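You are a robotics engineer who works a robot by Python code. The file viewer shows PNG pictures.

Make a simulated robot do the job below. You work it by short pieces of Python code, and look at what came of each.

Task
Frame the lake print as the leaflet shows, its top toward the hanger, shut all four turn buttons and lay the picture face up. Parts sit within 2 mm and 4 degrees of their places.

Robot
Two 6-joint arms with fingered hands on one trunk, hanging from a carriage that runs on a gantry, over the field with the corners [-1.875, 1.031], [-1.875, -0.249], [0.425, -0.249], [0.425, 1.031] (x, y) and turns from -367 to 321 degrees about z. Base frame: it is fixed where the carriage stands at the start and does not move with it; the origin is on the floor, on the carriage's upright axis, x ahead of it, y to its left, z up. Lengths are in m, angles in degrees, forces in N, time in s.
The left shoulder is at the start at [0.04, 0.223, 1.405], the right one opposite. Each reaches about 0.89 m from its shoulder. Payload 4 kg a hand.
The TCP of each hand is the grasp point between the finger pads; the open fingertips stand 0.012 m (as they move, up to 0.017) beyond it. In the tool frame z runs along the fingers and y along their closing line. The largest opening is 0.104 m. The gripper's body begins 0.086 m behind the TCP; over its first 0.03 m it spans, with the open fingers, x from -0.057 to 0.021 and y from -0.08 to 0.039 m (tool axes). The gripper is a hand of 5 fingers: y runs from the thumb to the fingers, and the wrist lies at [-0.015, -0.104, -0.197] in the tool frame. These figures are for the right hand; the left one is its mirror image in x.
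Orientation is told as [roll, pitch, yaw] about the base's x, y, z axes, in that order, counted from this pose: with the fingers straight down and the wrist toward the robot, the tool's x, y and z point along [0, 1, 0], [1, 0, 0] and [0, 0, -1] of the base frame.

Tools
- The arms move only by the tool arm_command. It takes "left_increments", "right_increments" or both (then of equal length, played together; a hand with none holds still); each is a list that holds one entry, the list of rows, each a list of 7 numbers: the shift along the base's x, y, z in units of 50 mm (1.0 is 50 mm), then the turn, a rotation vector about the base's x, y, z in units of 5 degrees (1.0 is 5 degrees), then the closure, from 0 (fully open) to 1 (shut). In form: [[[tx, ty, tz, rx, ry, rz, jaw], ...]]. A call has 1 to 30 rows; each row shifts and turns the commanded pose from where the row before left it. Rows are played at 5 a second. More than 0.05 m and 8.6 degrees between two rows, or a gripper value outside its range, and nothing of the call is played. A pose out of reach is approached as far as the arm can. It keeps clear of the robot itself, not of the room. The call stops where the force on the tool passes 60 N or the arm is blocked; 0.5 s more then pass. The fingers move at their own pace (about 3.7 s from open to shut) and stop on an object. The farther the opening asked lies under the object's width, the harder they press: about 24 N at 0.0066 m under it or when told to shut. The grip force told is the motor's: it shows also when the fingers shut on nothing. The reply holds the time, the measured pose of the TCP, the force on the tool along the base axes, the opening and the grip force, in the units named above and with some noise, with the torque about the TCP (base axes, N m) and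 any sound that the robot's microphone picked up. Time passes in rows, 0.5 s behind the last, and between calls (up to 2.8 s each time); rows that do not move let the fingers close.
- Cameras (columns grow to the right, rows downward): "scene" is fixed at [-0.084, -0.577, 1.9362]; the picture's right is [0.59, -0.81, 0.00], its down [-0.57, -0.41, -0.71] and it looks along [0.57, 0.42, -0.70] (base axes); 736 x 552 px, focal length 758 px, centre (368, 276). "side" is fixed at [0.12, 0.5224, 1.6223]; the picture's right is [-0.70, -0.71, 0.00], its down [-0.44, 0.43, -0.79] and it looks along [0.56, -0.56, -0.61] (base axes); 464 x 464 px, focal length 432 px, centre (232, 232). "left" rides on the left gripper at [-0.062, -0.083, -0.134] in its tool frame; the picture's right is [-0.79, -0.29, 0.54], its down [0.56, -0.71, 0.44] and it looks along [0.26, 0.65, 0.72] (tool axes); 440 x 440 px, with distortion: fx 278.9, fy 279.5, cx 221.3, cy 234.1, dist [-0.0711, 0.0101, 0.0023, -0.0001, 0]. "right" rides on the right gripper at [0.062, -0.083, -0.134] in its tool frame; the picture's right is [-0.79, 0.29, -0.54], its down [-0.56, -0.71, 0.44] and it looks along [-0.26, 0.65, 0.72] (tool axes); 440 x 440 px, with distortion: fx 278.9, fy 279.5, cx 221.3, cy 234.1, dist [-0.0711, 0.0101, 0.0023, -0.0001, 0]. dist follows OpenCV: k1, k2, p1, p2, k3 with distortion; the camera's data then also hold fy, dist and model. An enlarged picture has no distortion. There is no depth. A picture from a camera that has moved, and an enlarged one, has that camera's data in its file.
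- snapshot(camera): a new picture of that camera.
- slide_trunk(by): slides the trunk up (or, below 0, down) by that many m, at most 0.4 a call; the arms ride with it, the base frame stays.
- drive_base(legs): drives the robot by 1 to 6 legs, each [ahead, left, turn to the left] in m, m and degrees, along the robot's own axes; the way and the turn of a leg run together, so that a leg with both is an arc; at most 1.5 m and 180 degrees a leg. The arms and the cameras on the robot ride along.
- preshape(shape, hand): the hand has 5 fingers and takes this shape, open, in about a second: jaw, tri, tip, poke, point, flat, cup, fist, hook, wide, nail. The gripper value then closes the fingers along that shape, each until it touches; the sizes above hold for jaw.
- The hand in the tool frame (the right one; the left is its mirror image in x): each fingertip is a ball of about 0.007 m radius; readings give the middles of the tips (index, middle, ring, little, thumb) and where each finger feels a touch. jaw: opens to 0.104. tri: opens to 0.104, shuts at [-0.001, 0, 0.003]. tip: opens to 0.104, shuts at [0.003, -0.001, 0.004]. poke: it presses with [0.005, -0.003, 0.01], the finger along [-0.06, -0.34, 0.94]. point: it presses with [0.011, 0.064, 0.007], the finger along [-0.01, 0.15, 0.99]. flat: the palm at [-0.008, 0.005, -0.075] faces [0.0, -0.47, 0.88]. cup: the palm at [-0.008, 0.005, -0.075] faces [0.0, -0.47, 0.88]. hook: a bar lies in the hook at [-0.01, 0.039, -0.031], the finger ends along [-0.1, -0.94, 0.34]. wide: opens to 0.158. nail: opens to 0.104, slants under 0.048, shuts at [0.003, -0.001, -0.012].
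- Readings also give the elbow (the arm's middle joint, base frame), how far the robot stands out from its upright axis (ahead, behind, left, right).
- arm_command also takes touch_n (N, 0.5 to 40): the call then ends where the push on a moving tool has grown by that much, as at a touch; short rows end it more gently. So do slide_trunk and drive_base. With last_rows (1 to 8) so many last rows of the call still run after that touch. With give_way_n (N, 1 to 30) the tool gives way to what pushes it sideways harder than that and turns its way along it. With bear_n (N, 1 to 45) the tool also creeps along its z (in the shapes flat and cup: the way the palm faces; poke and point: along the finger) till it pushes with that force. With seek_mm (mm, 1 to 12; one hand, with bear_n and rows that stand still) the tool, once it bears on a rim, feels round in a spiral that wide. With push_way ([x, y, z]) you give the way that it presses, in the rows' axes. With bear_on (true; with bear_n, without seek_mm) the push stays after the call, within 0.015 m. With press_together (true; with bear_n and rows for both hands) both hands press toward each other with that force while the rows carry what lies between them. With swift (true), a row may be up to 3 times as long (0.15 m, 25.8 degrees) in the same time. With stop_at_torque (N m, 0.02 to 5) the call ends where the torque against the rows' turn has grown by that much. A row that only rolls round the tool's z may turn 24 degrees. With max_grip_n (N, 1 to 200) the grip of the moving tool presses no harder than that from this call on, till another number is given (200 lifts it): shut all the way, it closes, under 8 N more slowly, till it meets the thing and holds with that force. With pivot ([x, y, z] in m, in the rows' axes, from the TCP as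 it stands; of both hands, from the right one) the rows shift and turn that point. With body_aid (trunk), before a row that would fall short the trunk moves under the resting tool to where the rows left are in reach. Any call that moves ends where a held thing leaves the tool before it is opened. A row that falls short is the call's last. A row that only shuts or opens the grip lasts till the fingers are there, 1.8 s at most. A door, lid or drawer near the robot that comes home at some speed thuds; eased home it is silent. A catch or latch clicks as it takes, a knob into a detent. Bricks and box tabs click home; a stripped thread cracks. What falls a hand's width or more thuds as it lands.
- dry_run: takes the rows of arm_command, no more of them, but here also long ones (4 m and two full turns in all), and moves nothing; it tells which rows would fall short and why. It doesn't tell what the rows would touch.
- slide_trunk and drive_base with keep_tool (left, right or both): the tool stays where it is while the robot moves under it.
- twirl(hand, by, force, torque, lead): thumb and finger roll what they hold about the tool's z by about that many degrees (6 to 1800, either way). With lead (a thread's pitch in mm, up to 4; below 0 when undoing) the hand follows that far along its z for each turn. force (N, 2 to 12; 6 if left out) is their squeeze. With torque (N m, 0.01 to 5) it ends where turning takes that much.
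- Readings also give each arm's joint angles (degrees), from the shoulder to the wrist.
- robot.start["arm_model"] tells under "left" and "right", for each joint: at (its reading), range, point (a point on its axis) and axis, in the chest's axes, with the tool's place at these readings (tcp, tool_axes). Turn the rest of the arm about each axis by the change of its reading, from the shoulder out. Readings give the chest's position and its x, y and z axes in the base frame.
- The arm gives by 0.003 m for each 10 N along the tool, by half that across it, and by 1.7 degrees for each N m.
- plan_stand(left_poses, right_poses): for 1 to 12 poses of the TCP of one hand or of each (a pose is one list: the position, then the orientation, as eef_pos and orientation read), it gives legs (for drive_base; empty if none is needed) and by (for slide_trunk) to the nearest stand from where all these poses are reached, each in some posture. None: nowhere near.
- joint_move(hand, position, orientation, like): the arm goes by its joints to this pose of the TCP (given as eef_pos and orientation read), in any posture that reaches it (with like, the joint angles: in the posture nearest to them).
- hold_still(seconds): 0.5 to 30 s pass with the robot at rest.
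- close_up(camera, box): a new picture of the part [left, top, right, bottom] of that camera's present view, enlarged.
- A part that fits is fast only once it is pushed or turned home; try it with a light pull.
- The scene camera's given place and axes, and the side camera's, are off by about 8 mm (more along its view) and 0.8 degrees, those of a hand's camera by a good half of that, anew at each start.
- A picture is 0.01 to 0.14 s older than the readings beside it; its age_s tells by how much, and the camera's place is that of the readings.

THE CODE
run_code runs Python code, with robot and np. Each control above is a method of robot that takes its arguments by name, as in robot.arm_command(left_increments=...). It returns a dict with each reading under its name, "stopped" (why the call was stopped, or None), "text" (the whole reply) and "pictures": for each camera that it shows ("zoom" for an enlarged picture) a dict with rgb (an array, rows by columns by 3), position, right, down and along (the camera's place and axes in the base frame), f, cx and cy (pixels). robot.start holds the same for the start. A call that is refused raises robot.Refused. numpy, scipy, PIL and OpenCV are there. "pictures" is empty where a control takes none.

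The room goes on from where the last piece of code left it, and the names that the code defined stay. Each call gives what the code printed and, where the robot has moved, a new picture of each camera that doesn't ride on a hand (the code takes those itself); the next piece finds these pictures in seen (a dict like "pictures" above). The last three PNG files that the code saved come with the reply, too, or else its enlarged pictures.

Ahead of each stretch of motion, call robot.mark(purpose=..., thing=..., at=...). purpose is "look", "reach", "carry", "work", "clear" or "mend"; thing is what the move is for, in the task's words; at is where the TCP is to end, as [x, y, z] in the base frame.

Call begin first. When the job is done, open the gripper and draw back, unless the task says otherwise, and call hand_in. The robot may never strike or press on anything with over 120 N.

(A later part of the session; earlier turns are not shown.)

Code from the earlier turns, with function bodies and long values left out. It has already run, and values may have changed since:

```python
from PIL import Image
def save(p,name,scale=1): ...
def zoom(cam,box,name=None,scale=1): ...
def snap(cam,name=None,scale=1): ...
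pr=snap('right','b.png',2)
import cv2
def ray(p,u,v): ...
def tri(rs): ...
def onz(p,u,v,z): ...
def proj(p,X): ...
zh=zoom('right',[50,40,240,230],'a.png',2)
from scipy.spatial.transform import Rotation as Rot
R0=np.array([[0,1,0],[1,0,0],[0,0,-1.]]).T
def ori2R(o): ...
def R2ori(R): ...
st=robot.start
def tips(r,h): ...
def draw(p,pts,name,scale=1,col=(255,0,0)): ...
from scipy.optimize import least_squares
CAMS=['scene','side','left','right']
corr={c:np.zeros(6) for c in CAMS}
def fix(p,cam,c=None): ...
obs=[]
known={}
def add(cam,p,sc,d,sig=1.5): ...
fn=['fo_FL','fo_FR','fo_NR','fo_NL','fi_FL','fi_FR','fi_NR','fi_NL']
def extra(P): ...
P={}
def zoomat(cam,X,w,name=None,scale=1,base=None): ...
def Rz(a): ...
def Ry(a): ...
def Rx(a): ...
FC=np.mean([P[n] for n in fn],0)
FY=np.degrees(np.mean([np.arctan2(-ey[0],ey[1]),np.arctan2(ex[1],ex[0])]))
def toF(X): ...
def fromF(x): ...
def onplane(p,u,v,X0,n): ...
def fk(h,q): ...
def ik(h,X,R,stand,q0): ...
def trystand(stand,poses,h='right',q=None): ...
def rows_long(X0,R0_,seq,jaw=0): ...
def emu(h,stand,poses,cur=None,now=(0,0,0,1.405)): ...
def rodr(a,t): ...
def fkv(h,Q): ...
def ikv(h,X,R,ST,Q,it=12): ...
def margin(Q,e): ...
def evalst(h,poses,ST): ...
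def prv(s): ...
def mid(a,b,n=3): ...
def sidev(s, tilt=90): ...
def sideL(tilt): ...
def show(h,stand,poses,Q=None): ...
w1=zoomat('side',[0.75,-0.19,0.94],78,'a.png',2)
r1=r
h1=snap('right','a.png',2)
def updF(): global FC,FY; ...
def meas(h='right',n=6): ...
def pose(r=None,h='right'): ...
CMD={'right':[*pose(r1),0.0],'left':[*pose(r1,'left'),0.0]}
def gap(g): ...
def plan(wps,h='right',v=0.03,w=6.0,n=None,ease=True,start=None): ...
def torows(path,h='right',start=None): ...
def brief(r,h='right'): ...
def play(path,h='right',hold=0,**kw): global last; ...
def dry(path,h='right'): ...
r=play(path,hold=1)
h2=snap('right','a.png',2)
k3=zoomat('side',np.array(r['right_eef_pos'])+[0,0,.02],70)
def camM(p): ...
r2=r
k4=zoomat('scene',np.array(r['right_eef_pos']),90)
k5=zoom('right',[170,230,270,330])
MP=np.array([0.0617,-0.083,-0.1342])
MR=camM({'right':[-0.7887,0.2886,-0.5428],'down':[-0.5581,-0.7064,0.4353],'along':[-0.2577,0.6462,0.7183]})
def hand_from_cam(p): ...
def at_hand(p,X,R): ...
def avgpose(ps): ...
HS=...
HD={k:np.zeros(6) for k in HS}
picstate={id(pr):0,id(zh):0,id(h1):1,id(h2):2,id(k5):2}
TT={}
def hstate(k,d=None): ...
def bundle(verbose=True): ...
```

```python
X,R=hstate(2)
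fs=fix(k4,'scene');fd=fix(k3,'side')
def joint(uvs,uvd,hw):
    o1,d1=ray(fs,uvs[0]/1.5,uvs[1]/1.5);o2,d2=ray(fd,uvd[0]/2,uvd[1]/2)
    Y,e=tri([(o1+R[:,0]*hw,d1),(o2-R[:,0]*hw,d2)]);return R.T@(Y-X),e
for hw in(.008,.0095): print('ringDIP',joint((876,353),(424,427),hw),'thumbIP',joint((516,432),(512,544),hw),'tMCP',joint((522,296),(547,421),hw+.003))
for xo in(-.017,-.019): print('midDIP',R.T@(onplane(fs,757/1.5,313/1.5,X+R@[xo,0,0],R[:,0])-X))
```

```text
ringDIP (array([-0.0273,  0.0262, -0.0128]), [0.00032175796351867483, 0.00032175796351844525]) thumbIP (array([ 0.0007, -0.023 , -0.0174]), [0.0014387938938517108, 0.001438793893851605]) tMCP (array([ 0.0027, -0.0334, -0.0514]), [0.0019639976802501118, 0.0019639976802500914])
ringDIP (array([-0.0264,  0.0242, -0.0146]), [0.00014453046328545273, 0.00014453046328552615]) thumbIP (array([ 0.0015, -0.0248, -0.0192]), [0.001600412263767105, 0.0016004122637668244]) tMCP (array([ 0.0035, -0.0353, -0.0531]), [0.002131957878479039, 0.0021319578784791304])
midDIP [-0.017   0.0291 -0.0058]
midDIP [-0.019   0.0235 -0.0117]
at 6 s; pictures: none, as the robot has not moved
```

```python
CMD['right'][0],CMD['right'][1]=hstate(2)
RY=-3.25
G=np.array([0.7657,-0.2935,1.003])
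robot.mark(purpose='reach',thing='glass pane',at=G.tolist())
r=play(plan([([0.7655,-0.2935,1.026],[0,0,RY],gap(.0095)),(G,None)],v=.005,ease=False),touch_n=4)
if not r['stopped']:
    r=play([(G,CMD['right'][1],1.0)],hold=1,max_grip_n=18)
print(r['right_fingertips'])
rg=r
h3=snap('right','a.png',2)
k=zoomat('side',G+[0,0,-.03],100,'b.png',2)
```

```text
t 7.4 stop None pos [0.7659, -0.2926, 1.0033] ori [-0.1, -0.1, -3.3] F [0.0, -0.3, -0.6] M [-0.02, -0.01, 0.01] gap 0.0092 grip 0.1 q [22.8, 41.8, 0.0, 70.9, 38.4, -60.9, -0.2]
    right joints allow a turn about the tool's z of [100.0, -40.0]
   err mm [0.2 0.9 0.3]
t 8.7 stop None pos [0.7659, -0.2927, 1.0032] ori [-0.2, -0.1, -3.1] F [0.1, -0.5, -0.3] M [-0.11, 0.01, 0.15] gap 0.0 grip 17.9 q [22.8, 41.8, 0.0, 70.9, 38.3, -61.0, -0.5]
    left_mean force [0.02, 0.03, -0.35]
    right_mean force [0.14, 0.02, 0.31]
    right_touch [[0.0062, 0.0, 0.0036], [-0.0102, 0.0, 0.0041], [-0.0257, -0.0003, 0.0012], [-0.0439, 0.0, -0.0101], [0.0008, -0.0025, 0.0023]]
    right joints allow a turn about the tool's z of [100.0, -40.0]
   err mm [0.2 0.8 0.2]
[[0.0059, 0.006, 0.004], [-0.01, 0.0051, 0.0041], [-0.0265, 0.0056, 0.0007], [-0.0439, 0.0033, -0.0118], [0.0001, -0.007, 0.002]]
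at 9 s; pictures: scene, side, a.png, b.png
```

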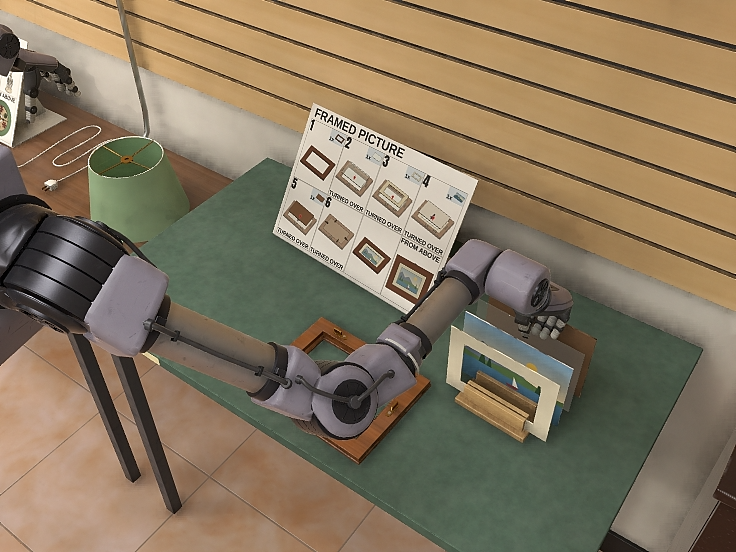

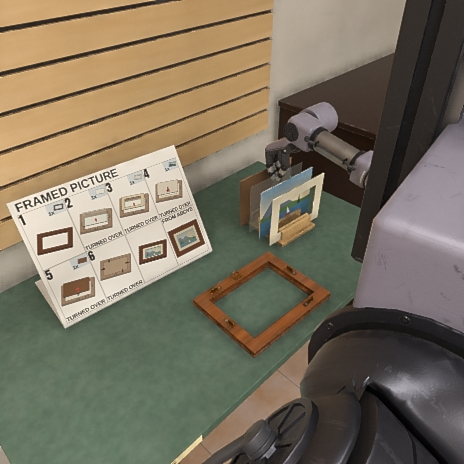

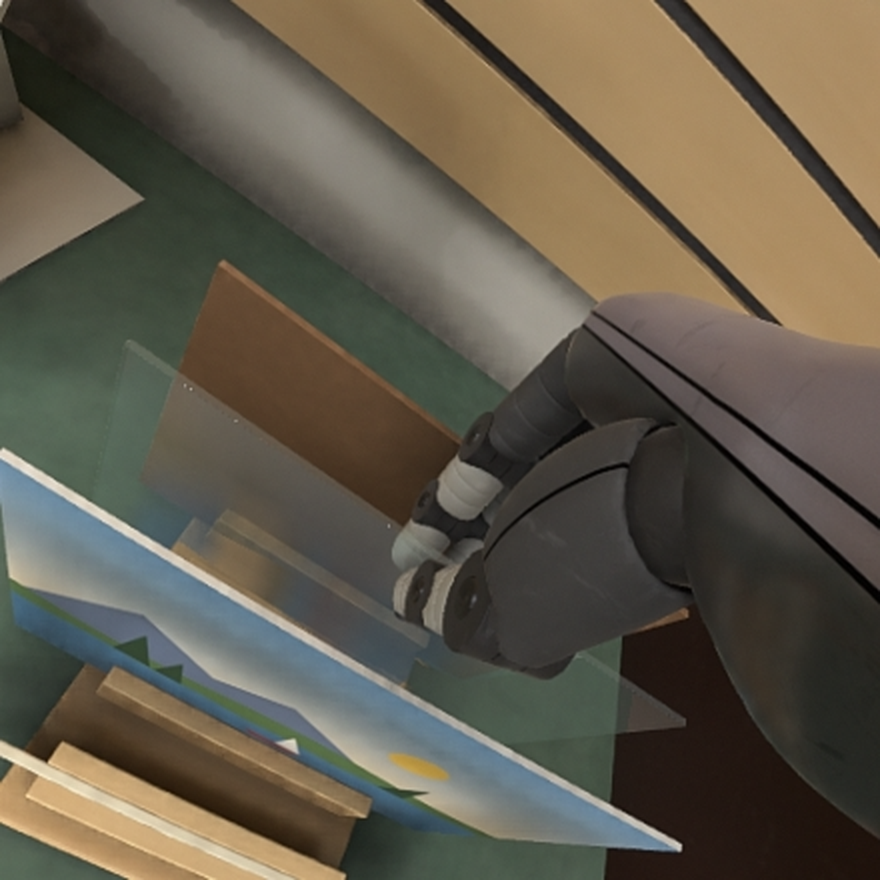

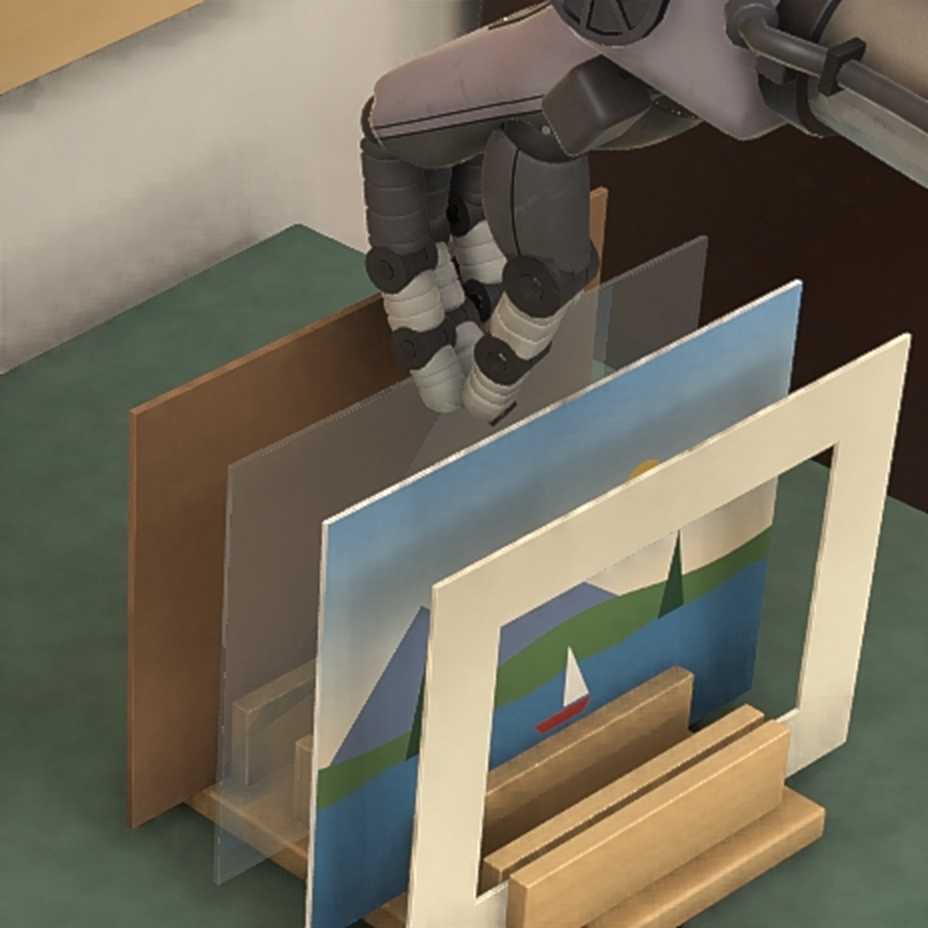

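```python
robot.mark(purpose='carry',thing='glass pane',at=[0.605,-0.032,0.99])
path=plan([(G+[0,0,.036],None,None,.008),(G+[0.001,0.03,.05],None,None,.016),([0.765,-0.075,1.053],None,None,.028),([0.70,-0.036,1.047],[0,-4,FY],None,.024)])
print(len(path),dry(path))
r=play(path,hold=1)
print(r['right_fingertips'])
h4=snap('right','a.png',2)
k6=zoomat('side',CMD['right'][0]+[0,0,-.065],110,'b.png',2)
```

```text
19 every row is in reach
t 13.1 stop None pos [0.7002, -0.0361, 1.0482] ori [-0.3, -4.2, -2.5] F [0.0, 0.3, -2.1] M [0.02, 0.0, -0.04] gap 0.0 grip 18.0 q [12.3, 10.8, 0.0, 111.6, 1.6, -83.6, 13.6]
    right_touch [[0.006, 0.0017, 0.0047], [-0.0092, -0.0002, 0.0032], [-0.0251, -0.0022, 0.0003], None, [0.0003, -0.0004, 0.0031]]
    right joints allow a turn about the tool's z of [100.0, -110.0]
   err mm [ 0.2 -0.1  1.2]
[[0.0056, 0.0059, 0.004], [-0.01, 0.0051, 0.0041], [-0.0262, 0.0026, -0.0006], [-0.0446, 0.0039, -0.0131], [0.0, -0.0057, 0.0023]]
at 13 s; pictures: scene, side, a.png, b.png
```

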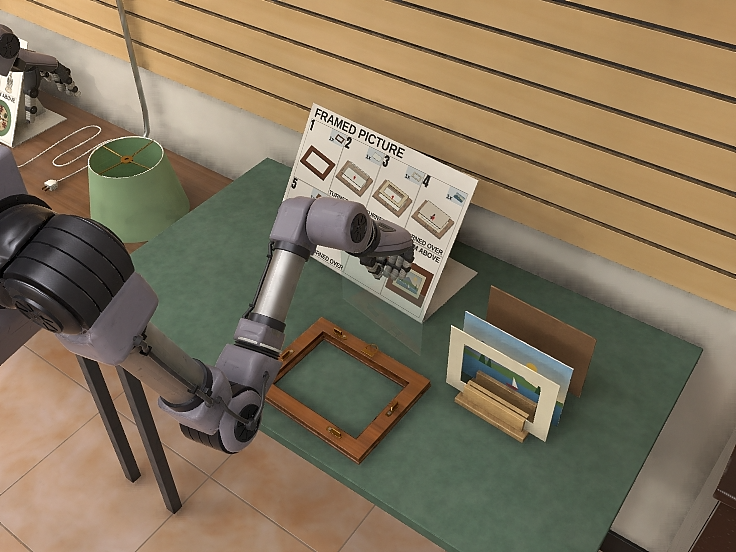

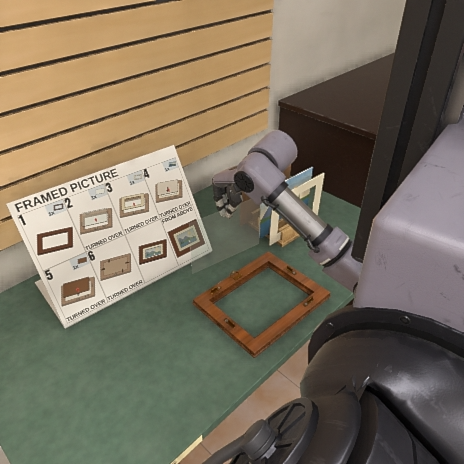

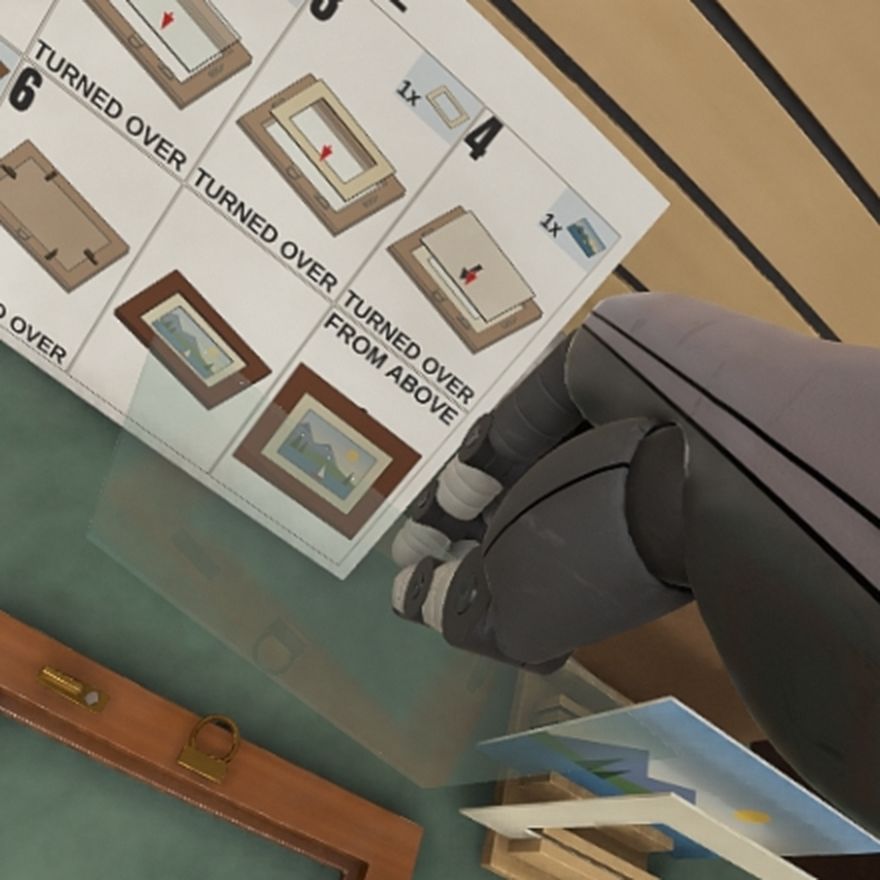

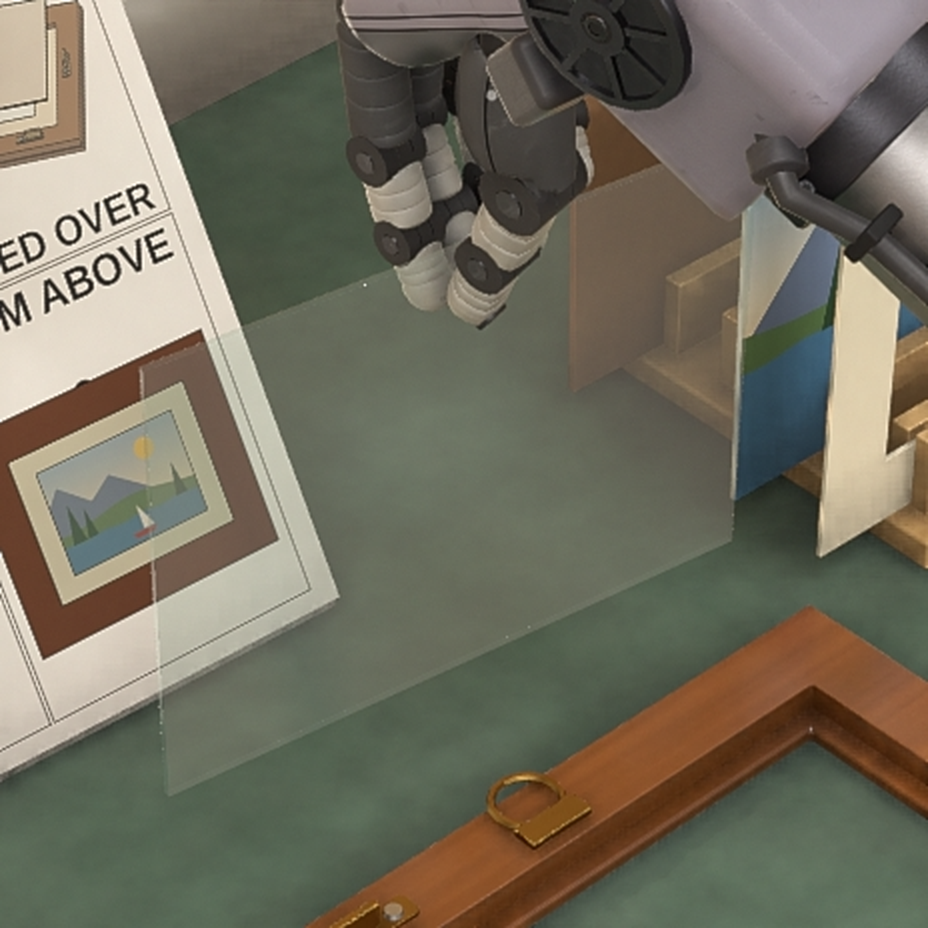

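```python
r4=r
k7=zoomat('scene',CMD['right'][0]+[0,0,-.085],150,'a.png',1.5)
k8=zoom('right',[20,150,240,370],'b.png',2)
k9=zoom('right',[150,330,260,440],'c.png',2)
```

```text
at 13 s; pictures: a.png, b.png, c.png
```

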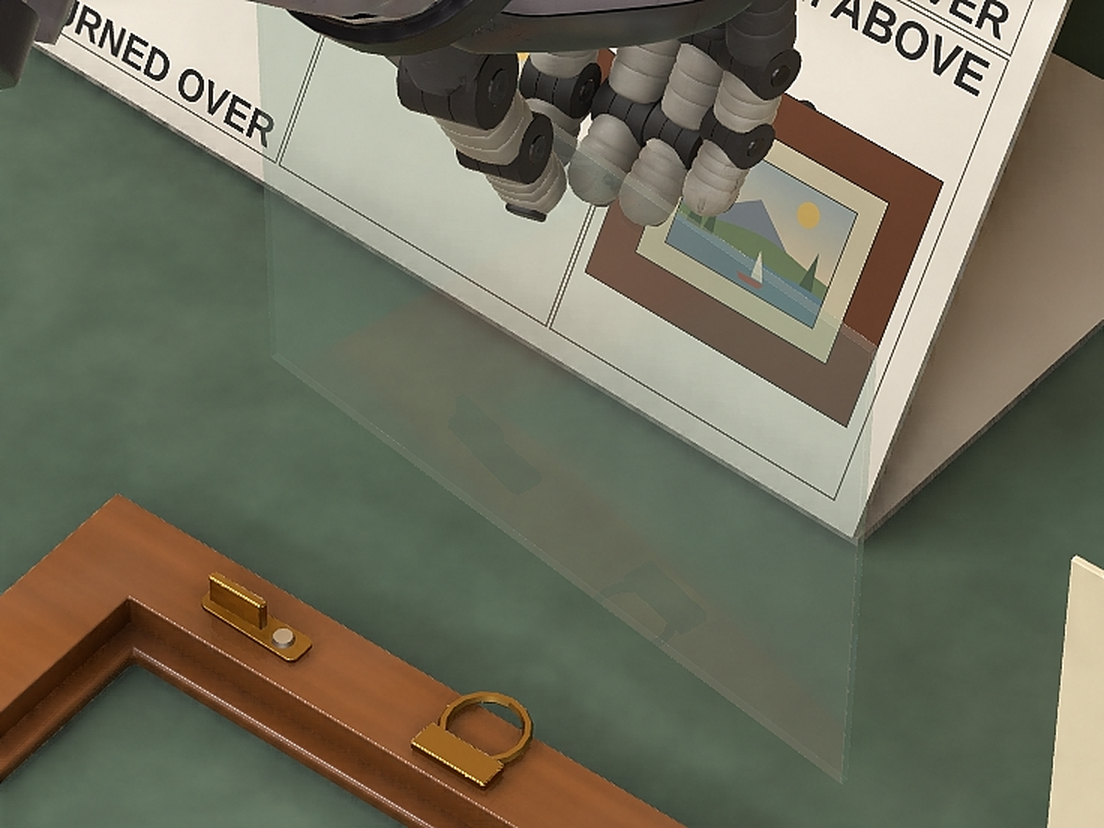

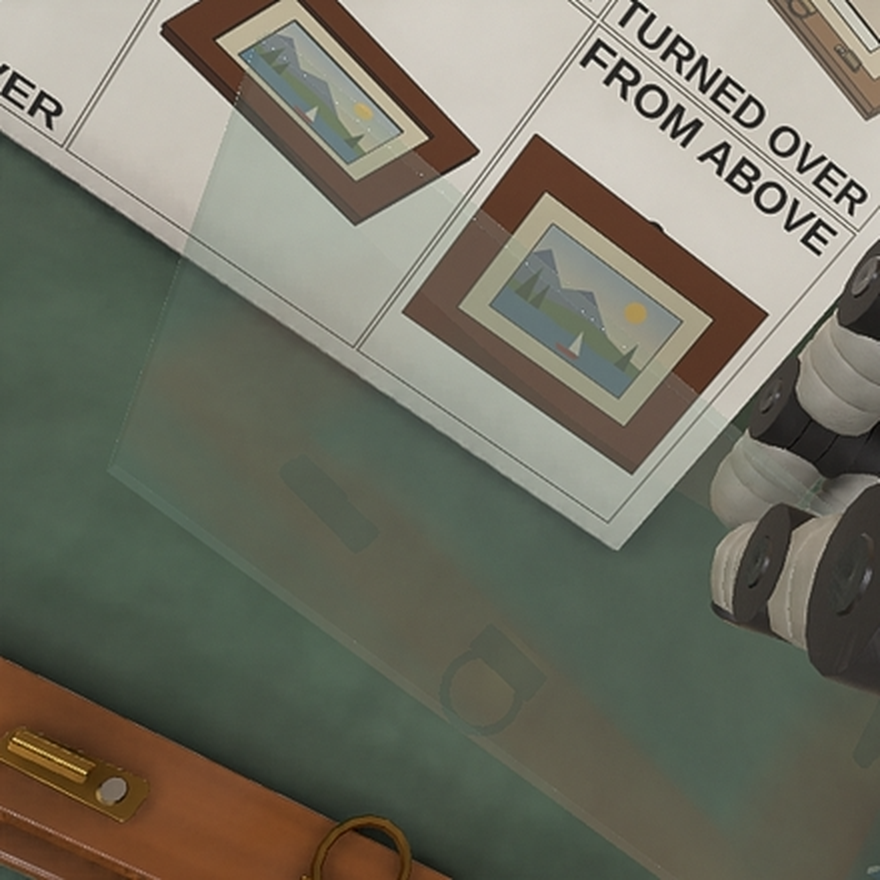

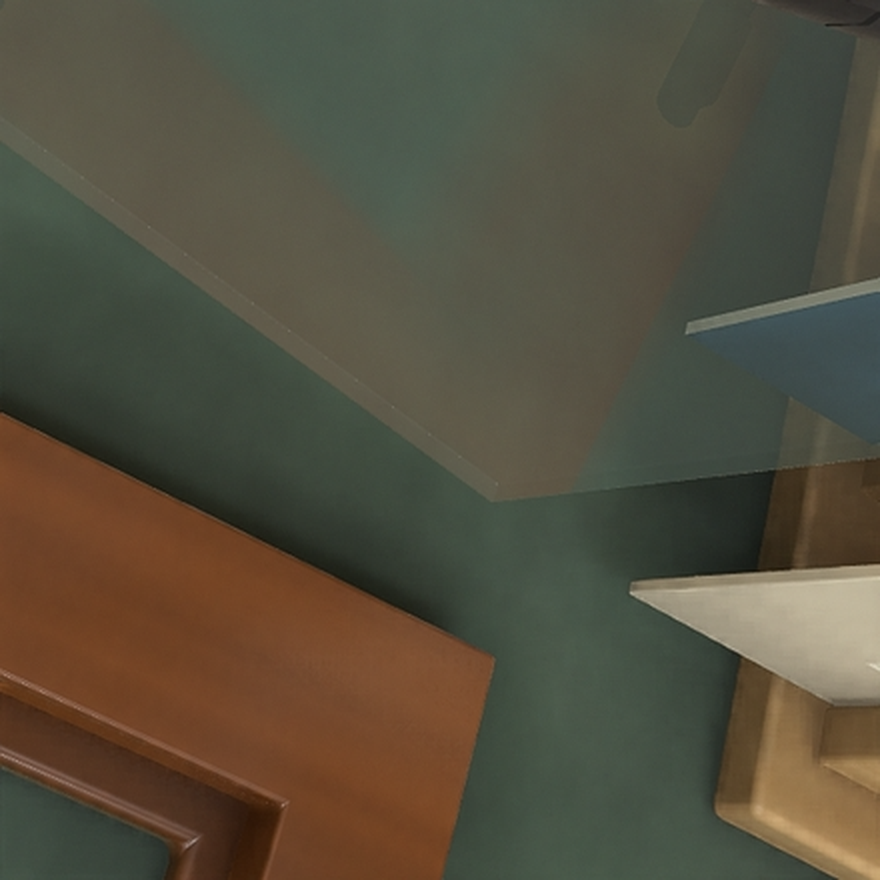

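```python
def newstate(k,r,pics):
    HS[k]=avgpose([pose(r),hand_from_cam(pics[0]),(CMD['right'][0],CMD['right'][1])]);HD[k]=np.zeros(6)
    for p in pics: picstate[id(p)]=k
newstate(4,r4,[h4,k8,k9])
add('right',k9,2,{'fo_FR':(494,659),'fi_FR':(287,803),'mat_BL':(631,587),'pr_BL':(686,328)},4)
add('right',k8,2,{'lf_BR':(620,549),'g3':(602,23)},3)
add('right',h4,2,{'lf_TR':(671,204),'g2':(185,181)},2)
bundle();updF();print(FC,FY)
def cal(cam,p):
    if id(p) in picstate: p=at_hand(p,*hstate(picstate[id(p)]))
    return fix(p,cam)
W_,H_=0.2022,0.1512
def corner(n,t=0): return np.array([t,W_/2*(1 if n[1]=='L' else -1),H_*(n[0]=='T')])
def fitsheet(ob,X0,R0_):
    def f(x):
        R=Rot.from_rotvec(x[:3]).as_matrix()@R0_;X=X0+x[3:];out=[]
        for cam,p,sc,d in ob:
            q=cal(cam,p)
            for n,uv in d.items():
                o,dd=ray(q,uv[0]/sc,uv[1]/sc);Y=X+R@(corner(n[:2],float(n[2:] or 0)/1000))
                e=(Y-o)-dd*((Y-o)@dd);out+=[e@q['right']*1000,e@q['down']*1000]
        return np.array(out)
    s=least_squares(f,np.zeros(6),x_scale=.001);print('res mm',s.fun.round(1))
    return X0+s.x[3:],Rot.from_rotvec(s.x[:3]).as_matrix()@R0_
def eul(R): return Rot.from_matrix(R).as_euler('xyz',degrees=True).round(2)
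Xs,Rs=fitsheet([('side',k6,2,{'TL':(143,370),'BL':(169,797),'BR':(733,540)}),('scene',k7,1.5,{'BL':(272,358),'BR':(842,783),'TR':(873,350)}),('right',k8,2,{'BL':(107,472),'TL':(250,57)}),('right',k9,2,{'BR':(494,502)})],np.array([.71,-.036,.91]),np.eye(3))
print(Xs,eul(Rs))
X,R=hstate(4);print('in hand',R.T@(Xs-X),eul(R0@R.T@Rs),'tcp in sheet',Rs.T@(X-Xs))
```

```text
scene [ 1.26 -0.1   0.41] [  1.6  -4.  -10.3]
side [-0.2  -0.05  0.3 ] [ 0.9  1.5 -7.7]
left [ 0.19  0.03 -0.12] [ 1.7  2.9 -1. ]
right [-0.29 -0.07 -0.59] [3.3 1.9 0.3]
0 [ 0.07 -0.1  -0.01] [-0.3 -0.3  0.3] [ 0.458  -0.4215  1.1429] [ 0.04 -0.01 -0.03]
1 [-0.01  0.04  0.01] [ 0.3 -0.4  0. ] [ 0.6383 -0.1251  1.1426] [-0.01  0.08  9.25]
2 [-0.05  0.02  0.03] [ 0.4  1.1 -0.3] [ 0.7671 -0.2922  1.0366] [ 0.3   0.17 -2.84]
4 [-0.03  0.05 -0.02] [-1.   0.1  0. ] [ 0.6995 -0.0357  1.0475] [-0.24 -4.05 -2.52]
rms 0.40181784008498694 [('scene', 'R2r', [-0.7, 1.9])]
[ 0.5768 -0.0305  0.8668] -2.494736609129483
res mm [ 0.7  0.8  0.6  0.2 -0.4 -0.  -0.3  0.2 -0.1 -0.1 -0.7  0.5  0.4  0.2  1.  -1.7  0.1 -0.4]
[ 0.7001 -0.0346  0.9074] [ 0.72 -0.7  -9.55]
in hand [ 0.0017 -0.0093  0.1398] [ 0.47  3.35 -7.02] tcp in sheet [0.0013 0.0006 0.1401]
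at 13 s; pictures: none, as the robot has not moved
```

```python
def grasp_rel(Xs,Rs,XR=None):
    X,R=XR or CMD['right'][:2]
    return Rs.T@(X-Xs),Rs.T@R
def hand_for(Xs,Rs,rel): return Xs+Rs@rel[0],Rs@rel[1]
rel=grasp_rel(Xs,Rs)
a=hand_for(fromF([0.078,0,0.030]),Rz(FY)@Ry(-16),rel)
b=hand_for(fromF([0.072,0,0.011]),Rz(FY)@Ry(-21),rel)
path=plan([(a[0],a[1],None,.02),(b[0],b[1],None,.012)],w=4)
print(len(path),dry(path),b[0],R2ori(b[1]))
r=play(path,hold=1);r5=r
print(r['right_fingertips'])
def look3(Xf,ws=110,wc=150):
    a=zoomat('side',Xf+[-.015,0,.05],ws,'a.png',2)
    b=zoomat('scene',Xf+[-.01,0,.03],wc,'b.png',1.5)
    c=zoom('right',[0,190,250,440],'c.png',2.5)
    return a,b,c
m1,m2,m3=look3(fromF([0.072,0,0.011]))
```

```text
9 every row is in reach [ 0.6004 -0.0311  1.0087] [ -3.4133 -24.0448   5.2722]
t 15.3 stop None pos [0.5992, -0.0316, 1.008] ori [-3.7, -24.2, 5.2] F [-1.0, -0.1, -1.3] M [0.0, 0.08, 0.01] gap 0.0 grip 17.8 q [-20.0, 9.2, 0.0, 126.0, -7.0, -46.0, 13.6]
    right_touch [[0.0071, 0.0019, 0.0037], [-0.0088, -0.0002, 0.0039], [-0.0248, -0.001, -0.0015], None, [-0.0002, -0.0011, 0.0025]]
    right joints allow a turn about the tool's z of [50.0, -130.0]
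   err mm [-1.2 -0.5 -0.7]
[[0.0056, 0.0059, 0.004], [-0.01, 0.0051, 0.0041], [-0.0262, 0.0026, -0.0006], [-0.0446, 0.0039, -0.0131], [0.0, -0.0057, 0.0023]]
at 15 s; pictures: scene, side, a.png, b.png, c.png
```

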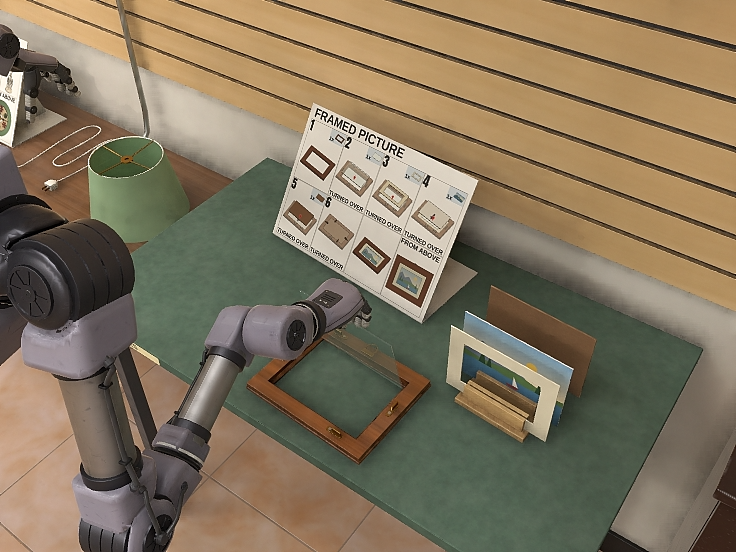

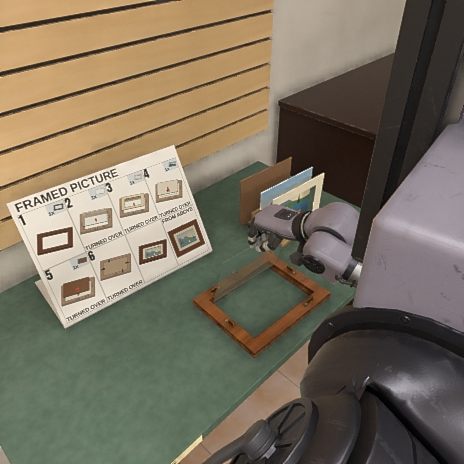

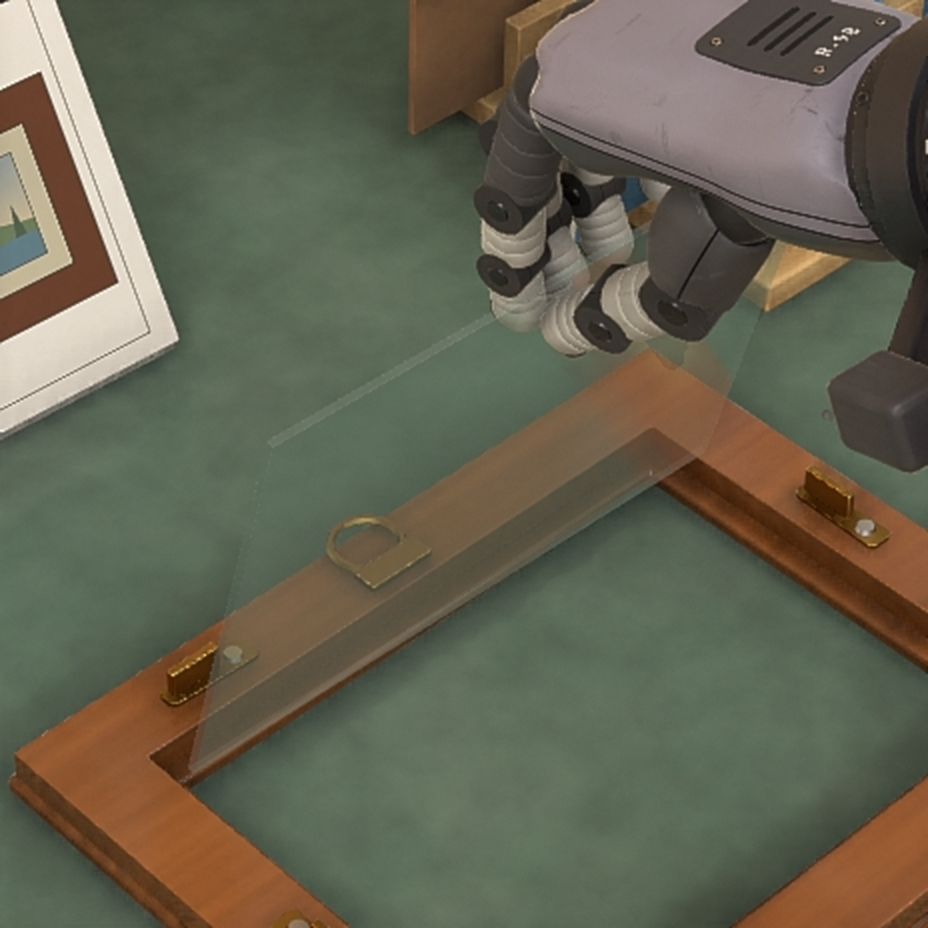

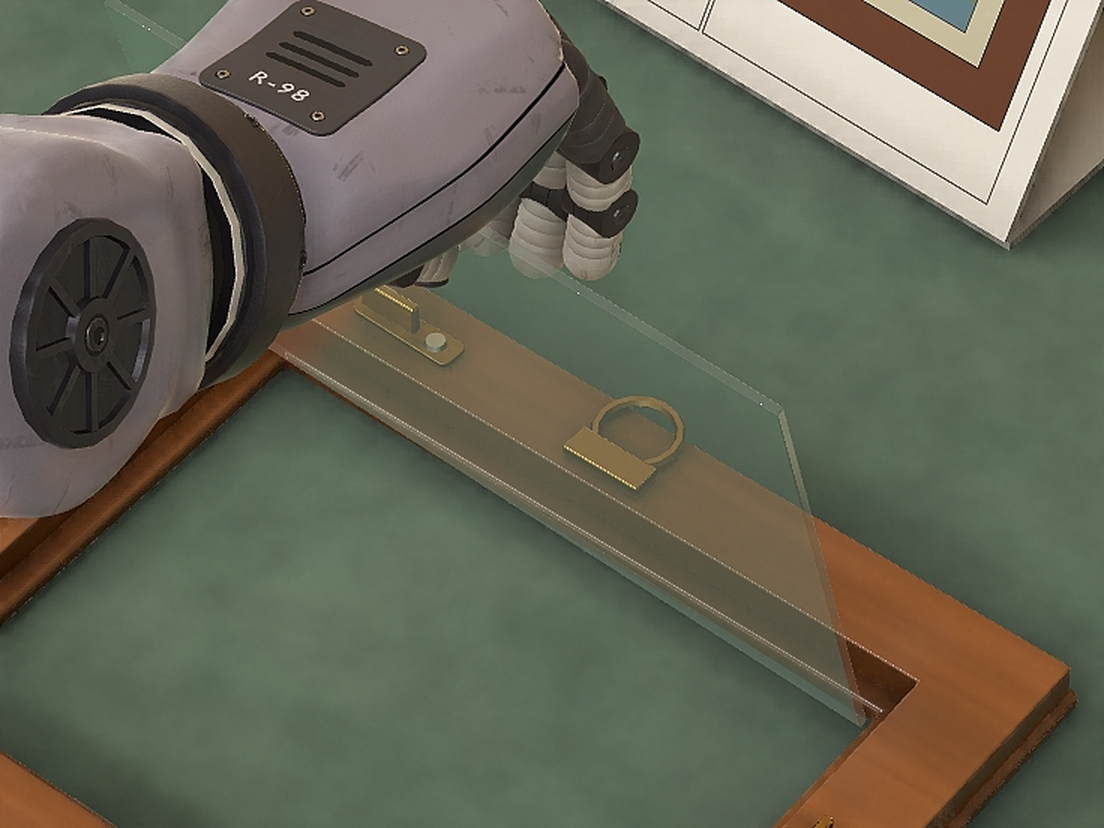

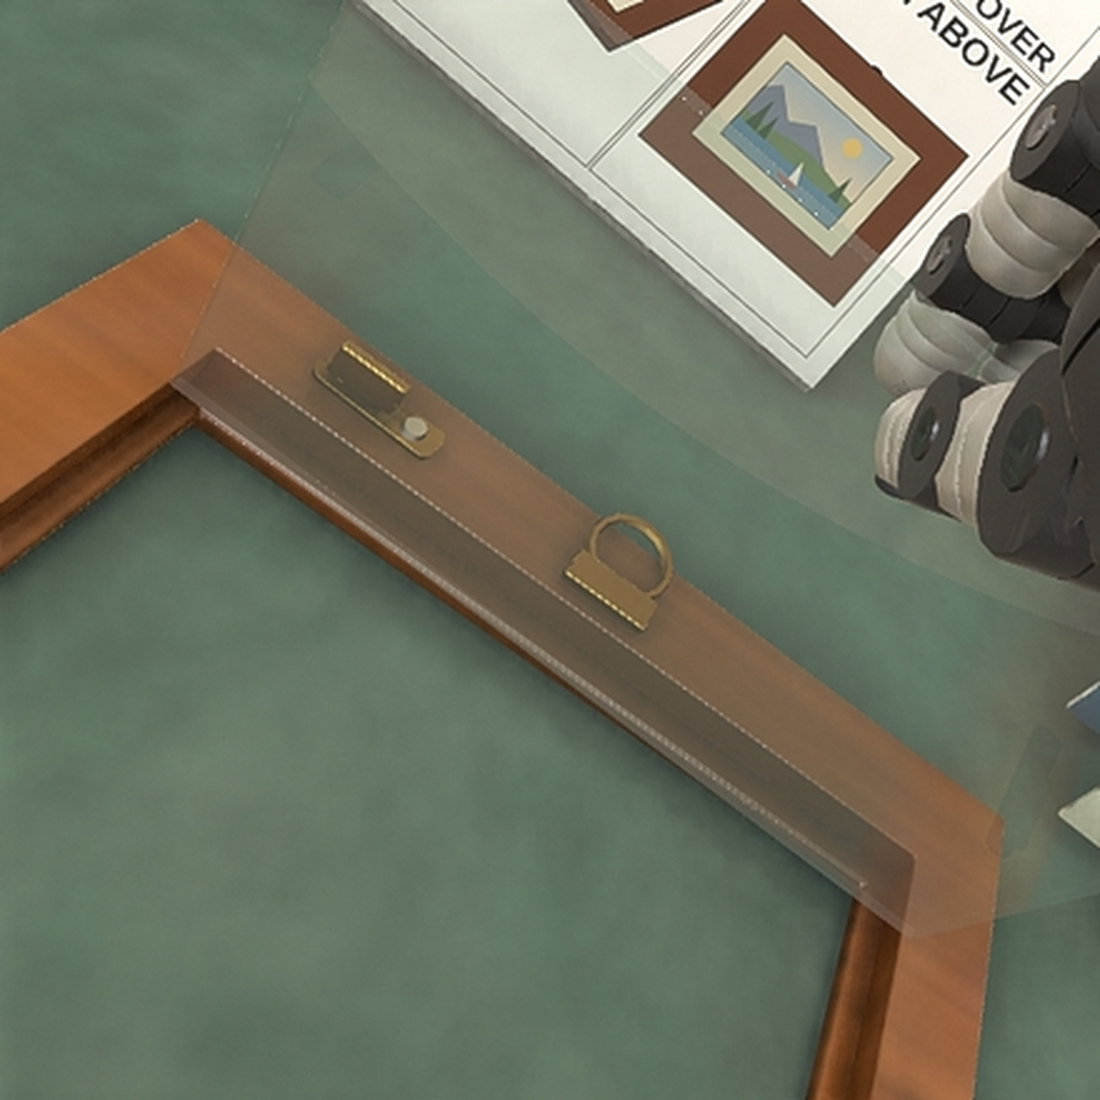

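```python
def mosaic(items,name='a.png',T=400,cols=3,gain=True):
    rows=(len(items)+cols-1)//cols;im=np.zeros((rows*T,cols*T,3),np.uint8);out=[];base={}
    for i,(cam,X,size) in enumerate(items):
        if cam not in base: base[cam]=st['pictures'][cam] if cam in('scene','side') else snap(cam)
        b=base[cam];w=size*b['f']/((np.array(X)-b['position'])@b['along'])
        Hh,Ww=b['rgb'].shape[:2]
        p=zoomat(cam,X,max(w*Ww/Hh,24),base=b)
        a=np.asarray(p['rgb']).astype(np.uint8);hh,ww=a.shape[:2];x0=(ww-hh)//2;s=T/hh
        tile=cv2.resize(a[:,x0:x0+hh],(T,T),interpolation=cv2.INTER_AREA if s<1 else cv2.INTER_CUBIC).astype(float)
        if gain:
            lo,hi=np.percentile(tile,[.5,99.5]);tile=((tile-lo)/(hi-lo)*235+10).clip(0,255)
        ox,oy=(i%cols)*T,(i//cols)*T;im[oy:oy+T,ox:ox+T]=tile
        q=dict(p);q['f']=p['f']*s;q['cx']=(p['cx']-x0)*s+ox;q['cy']=p['cy']*s+oy;q['cam']=cam;q['box']=(ox,oy,T);out.append(q)
    Image.fromarray(im).save(name);mosaic.im=im
    return out
def corners6(XL,XR,size=.06): return mosaic([(c,X,size) for X in(XL,XR) for c in('side','scene','right')])
M=corners6(fromF([.07,.1,.003]),fromF([.07,-.1,.003]))
```

```text
at 15 s; pictures: a.png
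```

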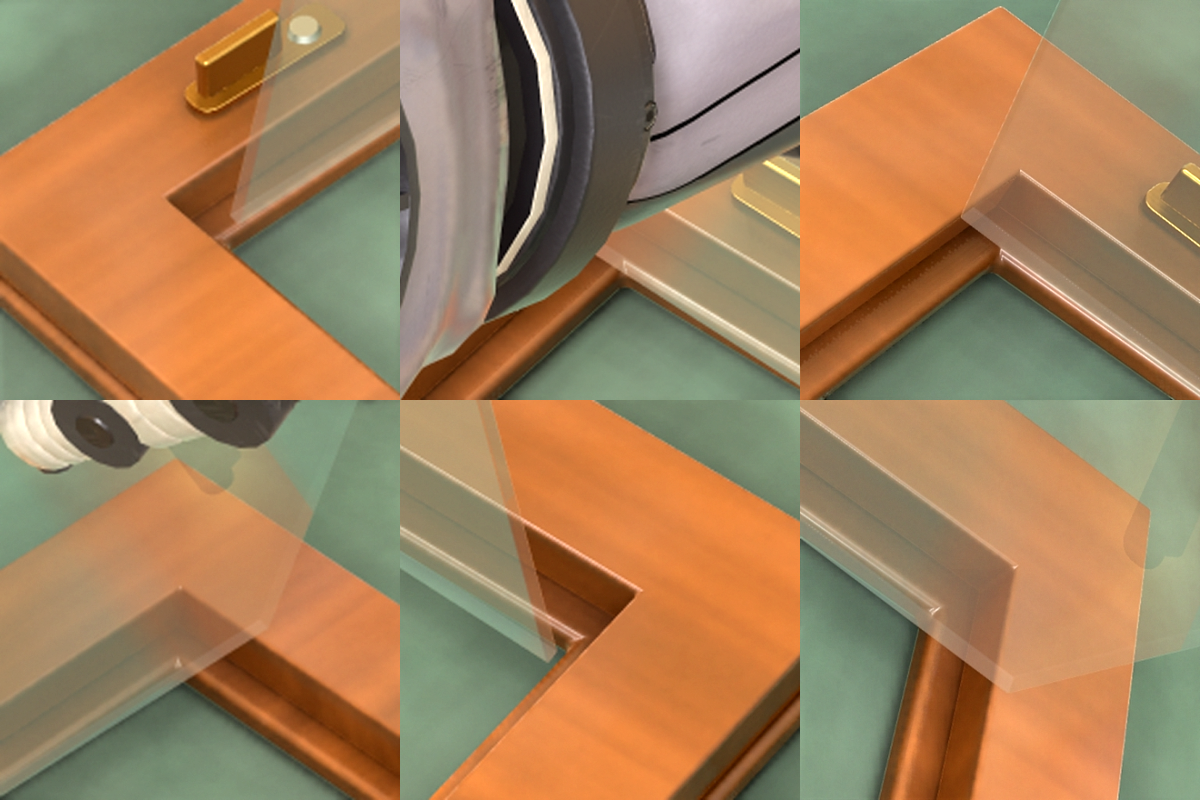

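```python
HX,HY=0.0767,0.1021
def tile(M,uv):
    for q in M:
        ox,oy,T=q['box']
        if ox<=uv[0]<ox+T and oy<=uv[1]<oy+T: return fix(q,q['cam'])
def diff(M,ref,pairs):
    Rf=fromF(ref);rs=[];sh=[]
    for a,b in pairs:
        q=tile(M,a);o,d=ray(q,*a);e=(Rf-o)-d*((Rf-o)@d);sh.append((e*1000).round(1).tolist())
        o,d=ray(q,*b);rs.append((o+e,d))
    Y,e=tri(rs);print('  F',(toF(Y)*1000).round(1),'res',(np.array(e)*1000).round(1),'shift',sh);return Y
BL=diff(M,[HX,HY,0],[((165,196),(239,225)),((667,209),(595,255)),((1021,171),(961,217))])
BR=diff(M,[HX,-HY,0],[((180,587),(269,625)),((640,590),(549,662)),((1016,567),(1009,693))])
print(np.linalg.norm(BL-BR))
TL=tri([ray(fix(m1,'side'),275/2,448/2),ray(fix(m2,'scene'),104/1.5,4/1.5)]);print(toF(TL[0]),TL[1],np.linalg.norm(TL[0]-BL))
Xs,Rs=fitsheet([('side',m1,2,{'TL':(275,448)}),('scene',m2,1.5,{'TL':(104,4),'TR':(777,417)}),('side',M[0],1,{'BL':(239,225)}),('scene',M[1],1,{'BL':(595,255)}),('side',M[3],1,{'BR':(269,625)}),('scene',M[4],1,{'BR':(549,662)})],fromF([.07,0,.01]),Ry(-20))
print(toF(Xs),eul(Rz(FY).T@Rs),Rs.T@(pose(r5)[0]-Xs))
```

```text
F [ 57.9 100.7   6.4] res [0.4 0.5 0.5] shift [[-0.2, -0.1, -0.1], [-2.4, 8.3, 3.3], [-1.0, -0.3, -0.9]]
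  F [  53.4 -101.7    5.6] res [0.4 0.2 0.2] shift [[-0.3, 0.1, -0.3], [-0.5, 0.4, -0.2], [-0.9, 0.8, -1.3]]
0.20238609749539493
[0.0213 0.1006 0.1532] [0.0001971422674445216, 0.00019714226744448578] 0.15140312958411759
res mm [-1.7  1.5  1.8  1.5 -0.2  0.1  0.7 -0.5 -3.3 -2.8  1.2 -0.5  2.1  0.9]
[ 0.0578 -0.0031  0.004 ] [ -0.61 -14.37  -1.75] [-0.0003  0.0004  0.1418]
at 15 s; pictures: none, as the robot has not moved
```

```python
BL=diff(M,[HX,HY,0],[((165,196),(239,225)),((1021,171),(961,217))])
print(np.linalg.norm(BL-BR))
def sheet_from(BL,BR,T):
    y=(BL-BR)/np.linalg.norm(BL-BR);o=(BL+BR)/2;z=T-o;z=z-y*(z@y);z/=np.linalg.norm(z)
    return o,np.stack([np.cross(y,z),y,z],1)
Xs,Rs=sheet_from(BL,BR,TL[0]);print(toF(Xs),eul(Rz(FY).T@Rs),Rs.T@(pose(r5)[0]-Xs),Rs.T@(TL[0]-Xs))
Xs2,Rs2=fitsheet([('side',m1,2,{'TL':(275,448)}),('scene',m2,1.5,{'TL':(104,4),'TR':(777,417)}),('side',M[0],1,{'BL':(239,225)}),('side',M[3],1,{'BR':(269,625)}),('scene',M[4],1,{'BR':(549,662)})],fromF([.07,0,.01]),Ry(-20))
print(toF(Xs2),eul(Rz(FY).T@Rs2))
```

```text
F [ 58.7 100.4   5.6] res [0.1 0.1] shift [[-0.2, -0.1, -0.1], [-1.0, -0.3, -0.9]]
0.20213106364294148
[ 0.0561 -0.0006  0.0056] [  0.02 -14.23  -1.51] [ 0.0008 -0.0003  0.1397] [-0.      0.1004  0.1523]
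res mm [-0.1 -0.1  0.1  0.3 -0.2 -0.1  0.3 -0.3 -0.1  0.3 -0.  -0.3]
[ 0.0564 -0.0007  0.006 ] [  0.27 -14.26  -1.37]
at 15 s; pictures: none, as the robot has not moved
```

```python
Xs,Rs=avgpose([(Xs,Rs),(Xs2,Rs2)])
rel=grasp_rel(Xs,Rs)
Rt=Rz(FY)@Ry(-14.2)
wp=[(*hand_for(fromF([0.070,0,0.003]),Rt,rel),None,.005),(*hand_for(fromF([0.072,0,-0.0085]),Rt,rel),None,.003)]
r=play(plan(wp,ease=False),touch_n=2.5);r6=r
M=corners6(fromF([.07,.1,.0]),fromF([.07,-.1,.0]),.05)
```

```text
t 17.5 stop stopped in row 7 (right hand): the force on the tool changed by as much as was asked; the commanded pose now lies on the row's line, as far along as the tool got pos [0.6158, -0.0313, 0.9991] ori [-3.4, -24.0, 6.4] F [-0.5, 0.2, -0.3] M [0.06, -0.02, -0.01] gap 0.0 grip 18.6 q [-17.4, 10.4, 0.0, 122.3, -4.3, -44.7, 12.5]
    right_touch [[0.0068, 0.0017, 0.0041], [-0.0093, -0.0005, 0.0033], [-0.0249, -0.003, -0.0011], None, [0.0006, -0.0012, 0.0027]]
    right joints allow a turn about the tool's z of [60.0, -130.0]
    stopped in row 7 (right hand) the force on the tool changed by as much as was asked; the commanded pose now lies on the row's line, as far along as the tool got
   err mm [0. 0. 0.]
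at 18 s; pictures: scene, side, a.png
```

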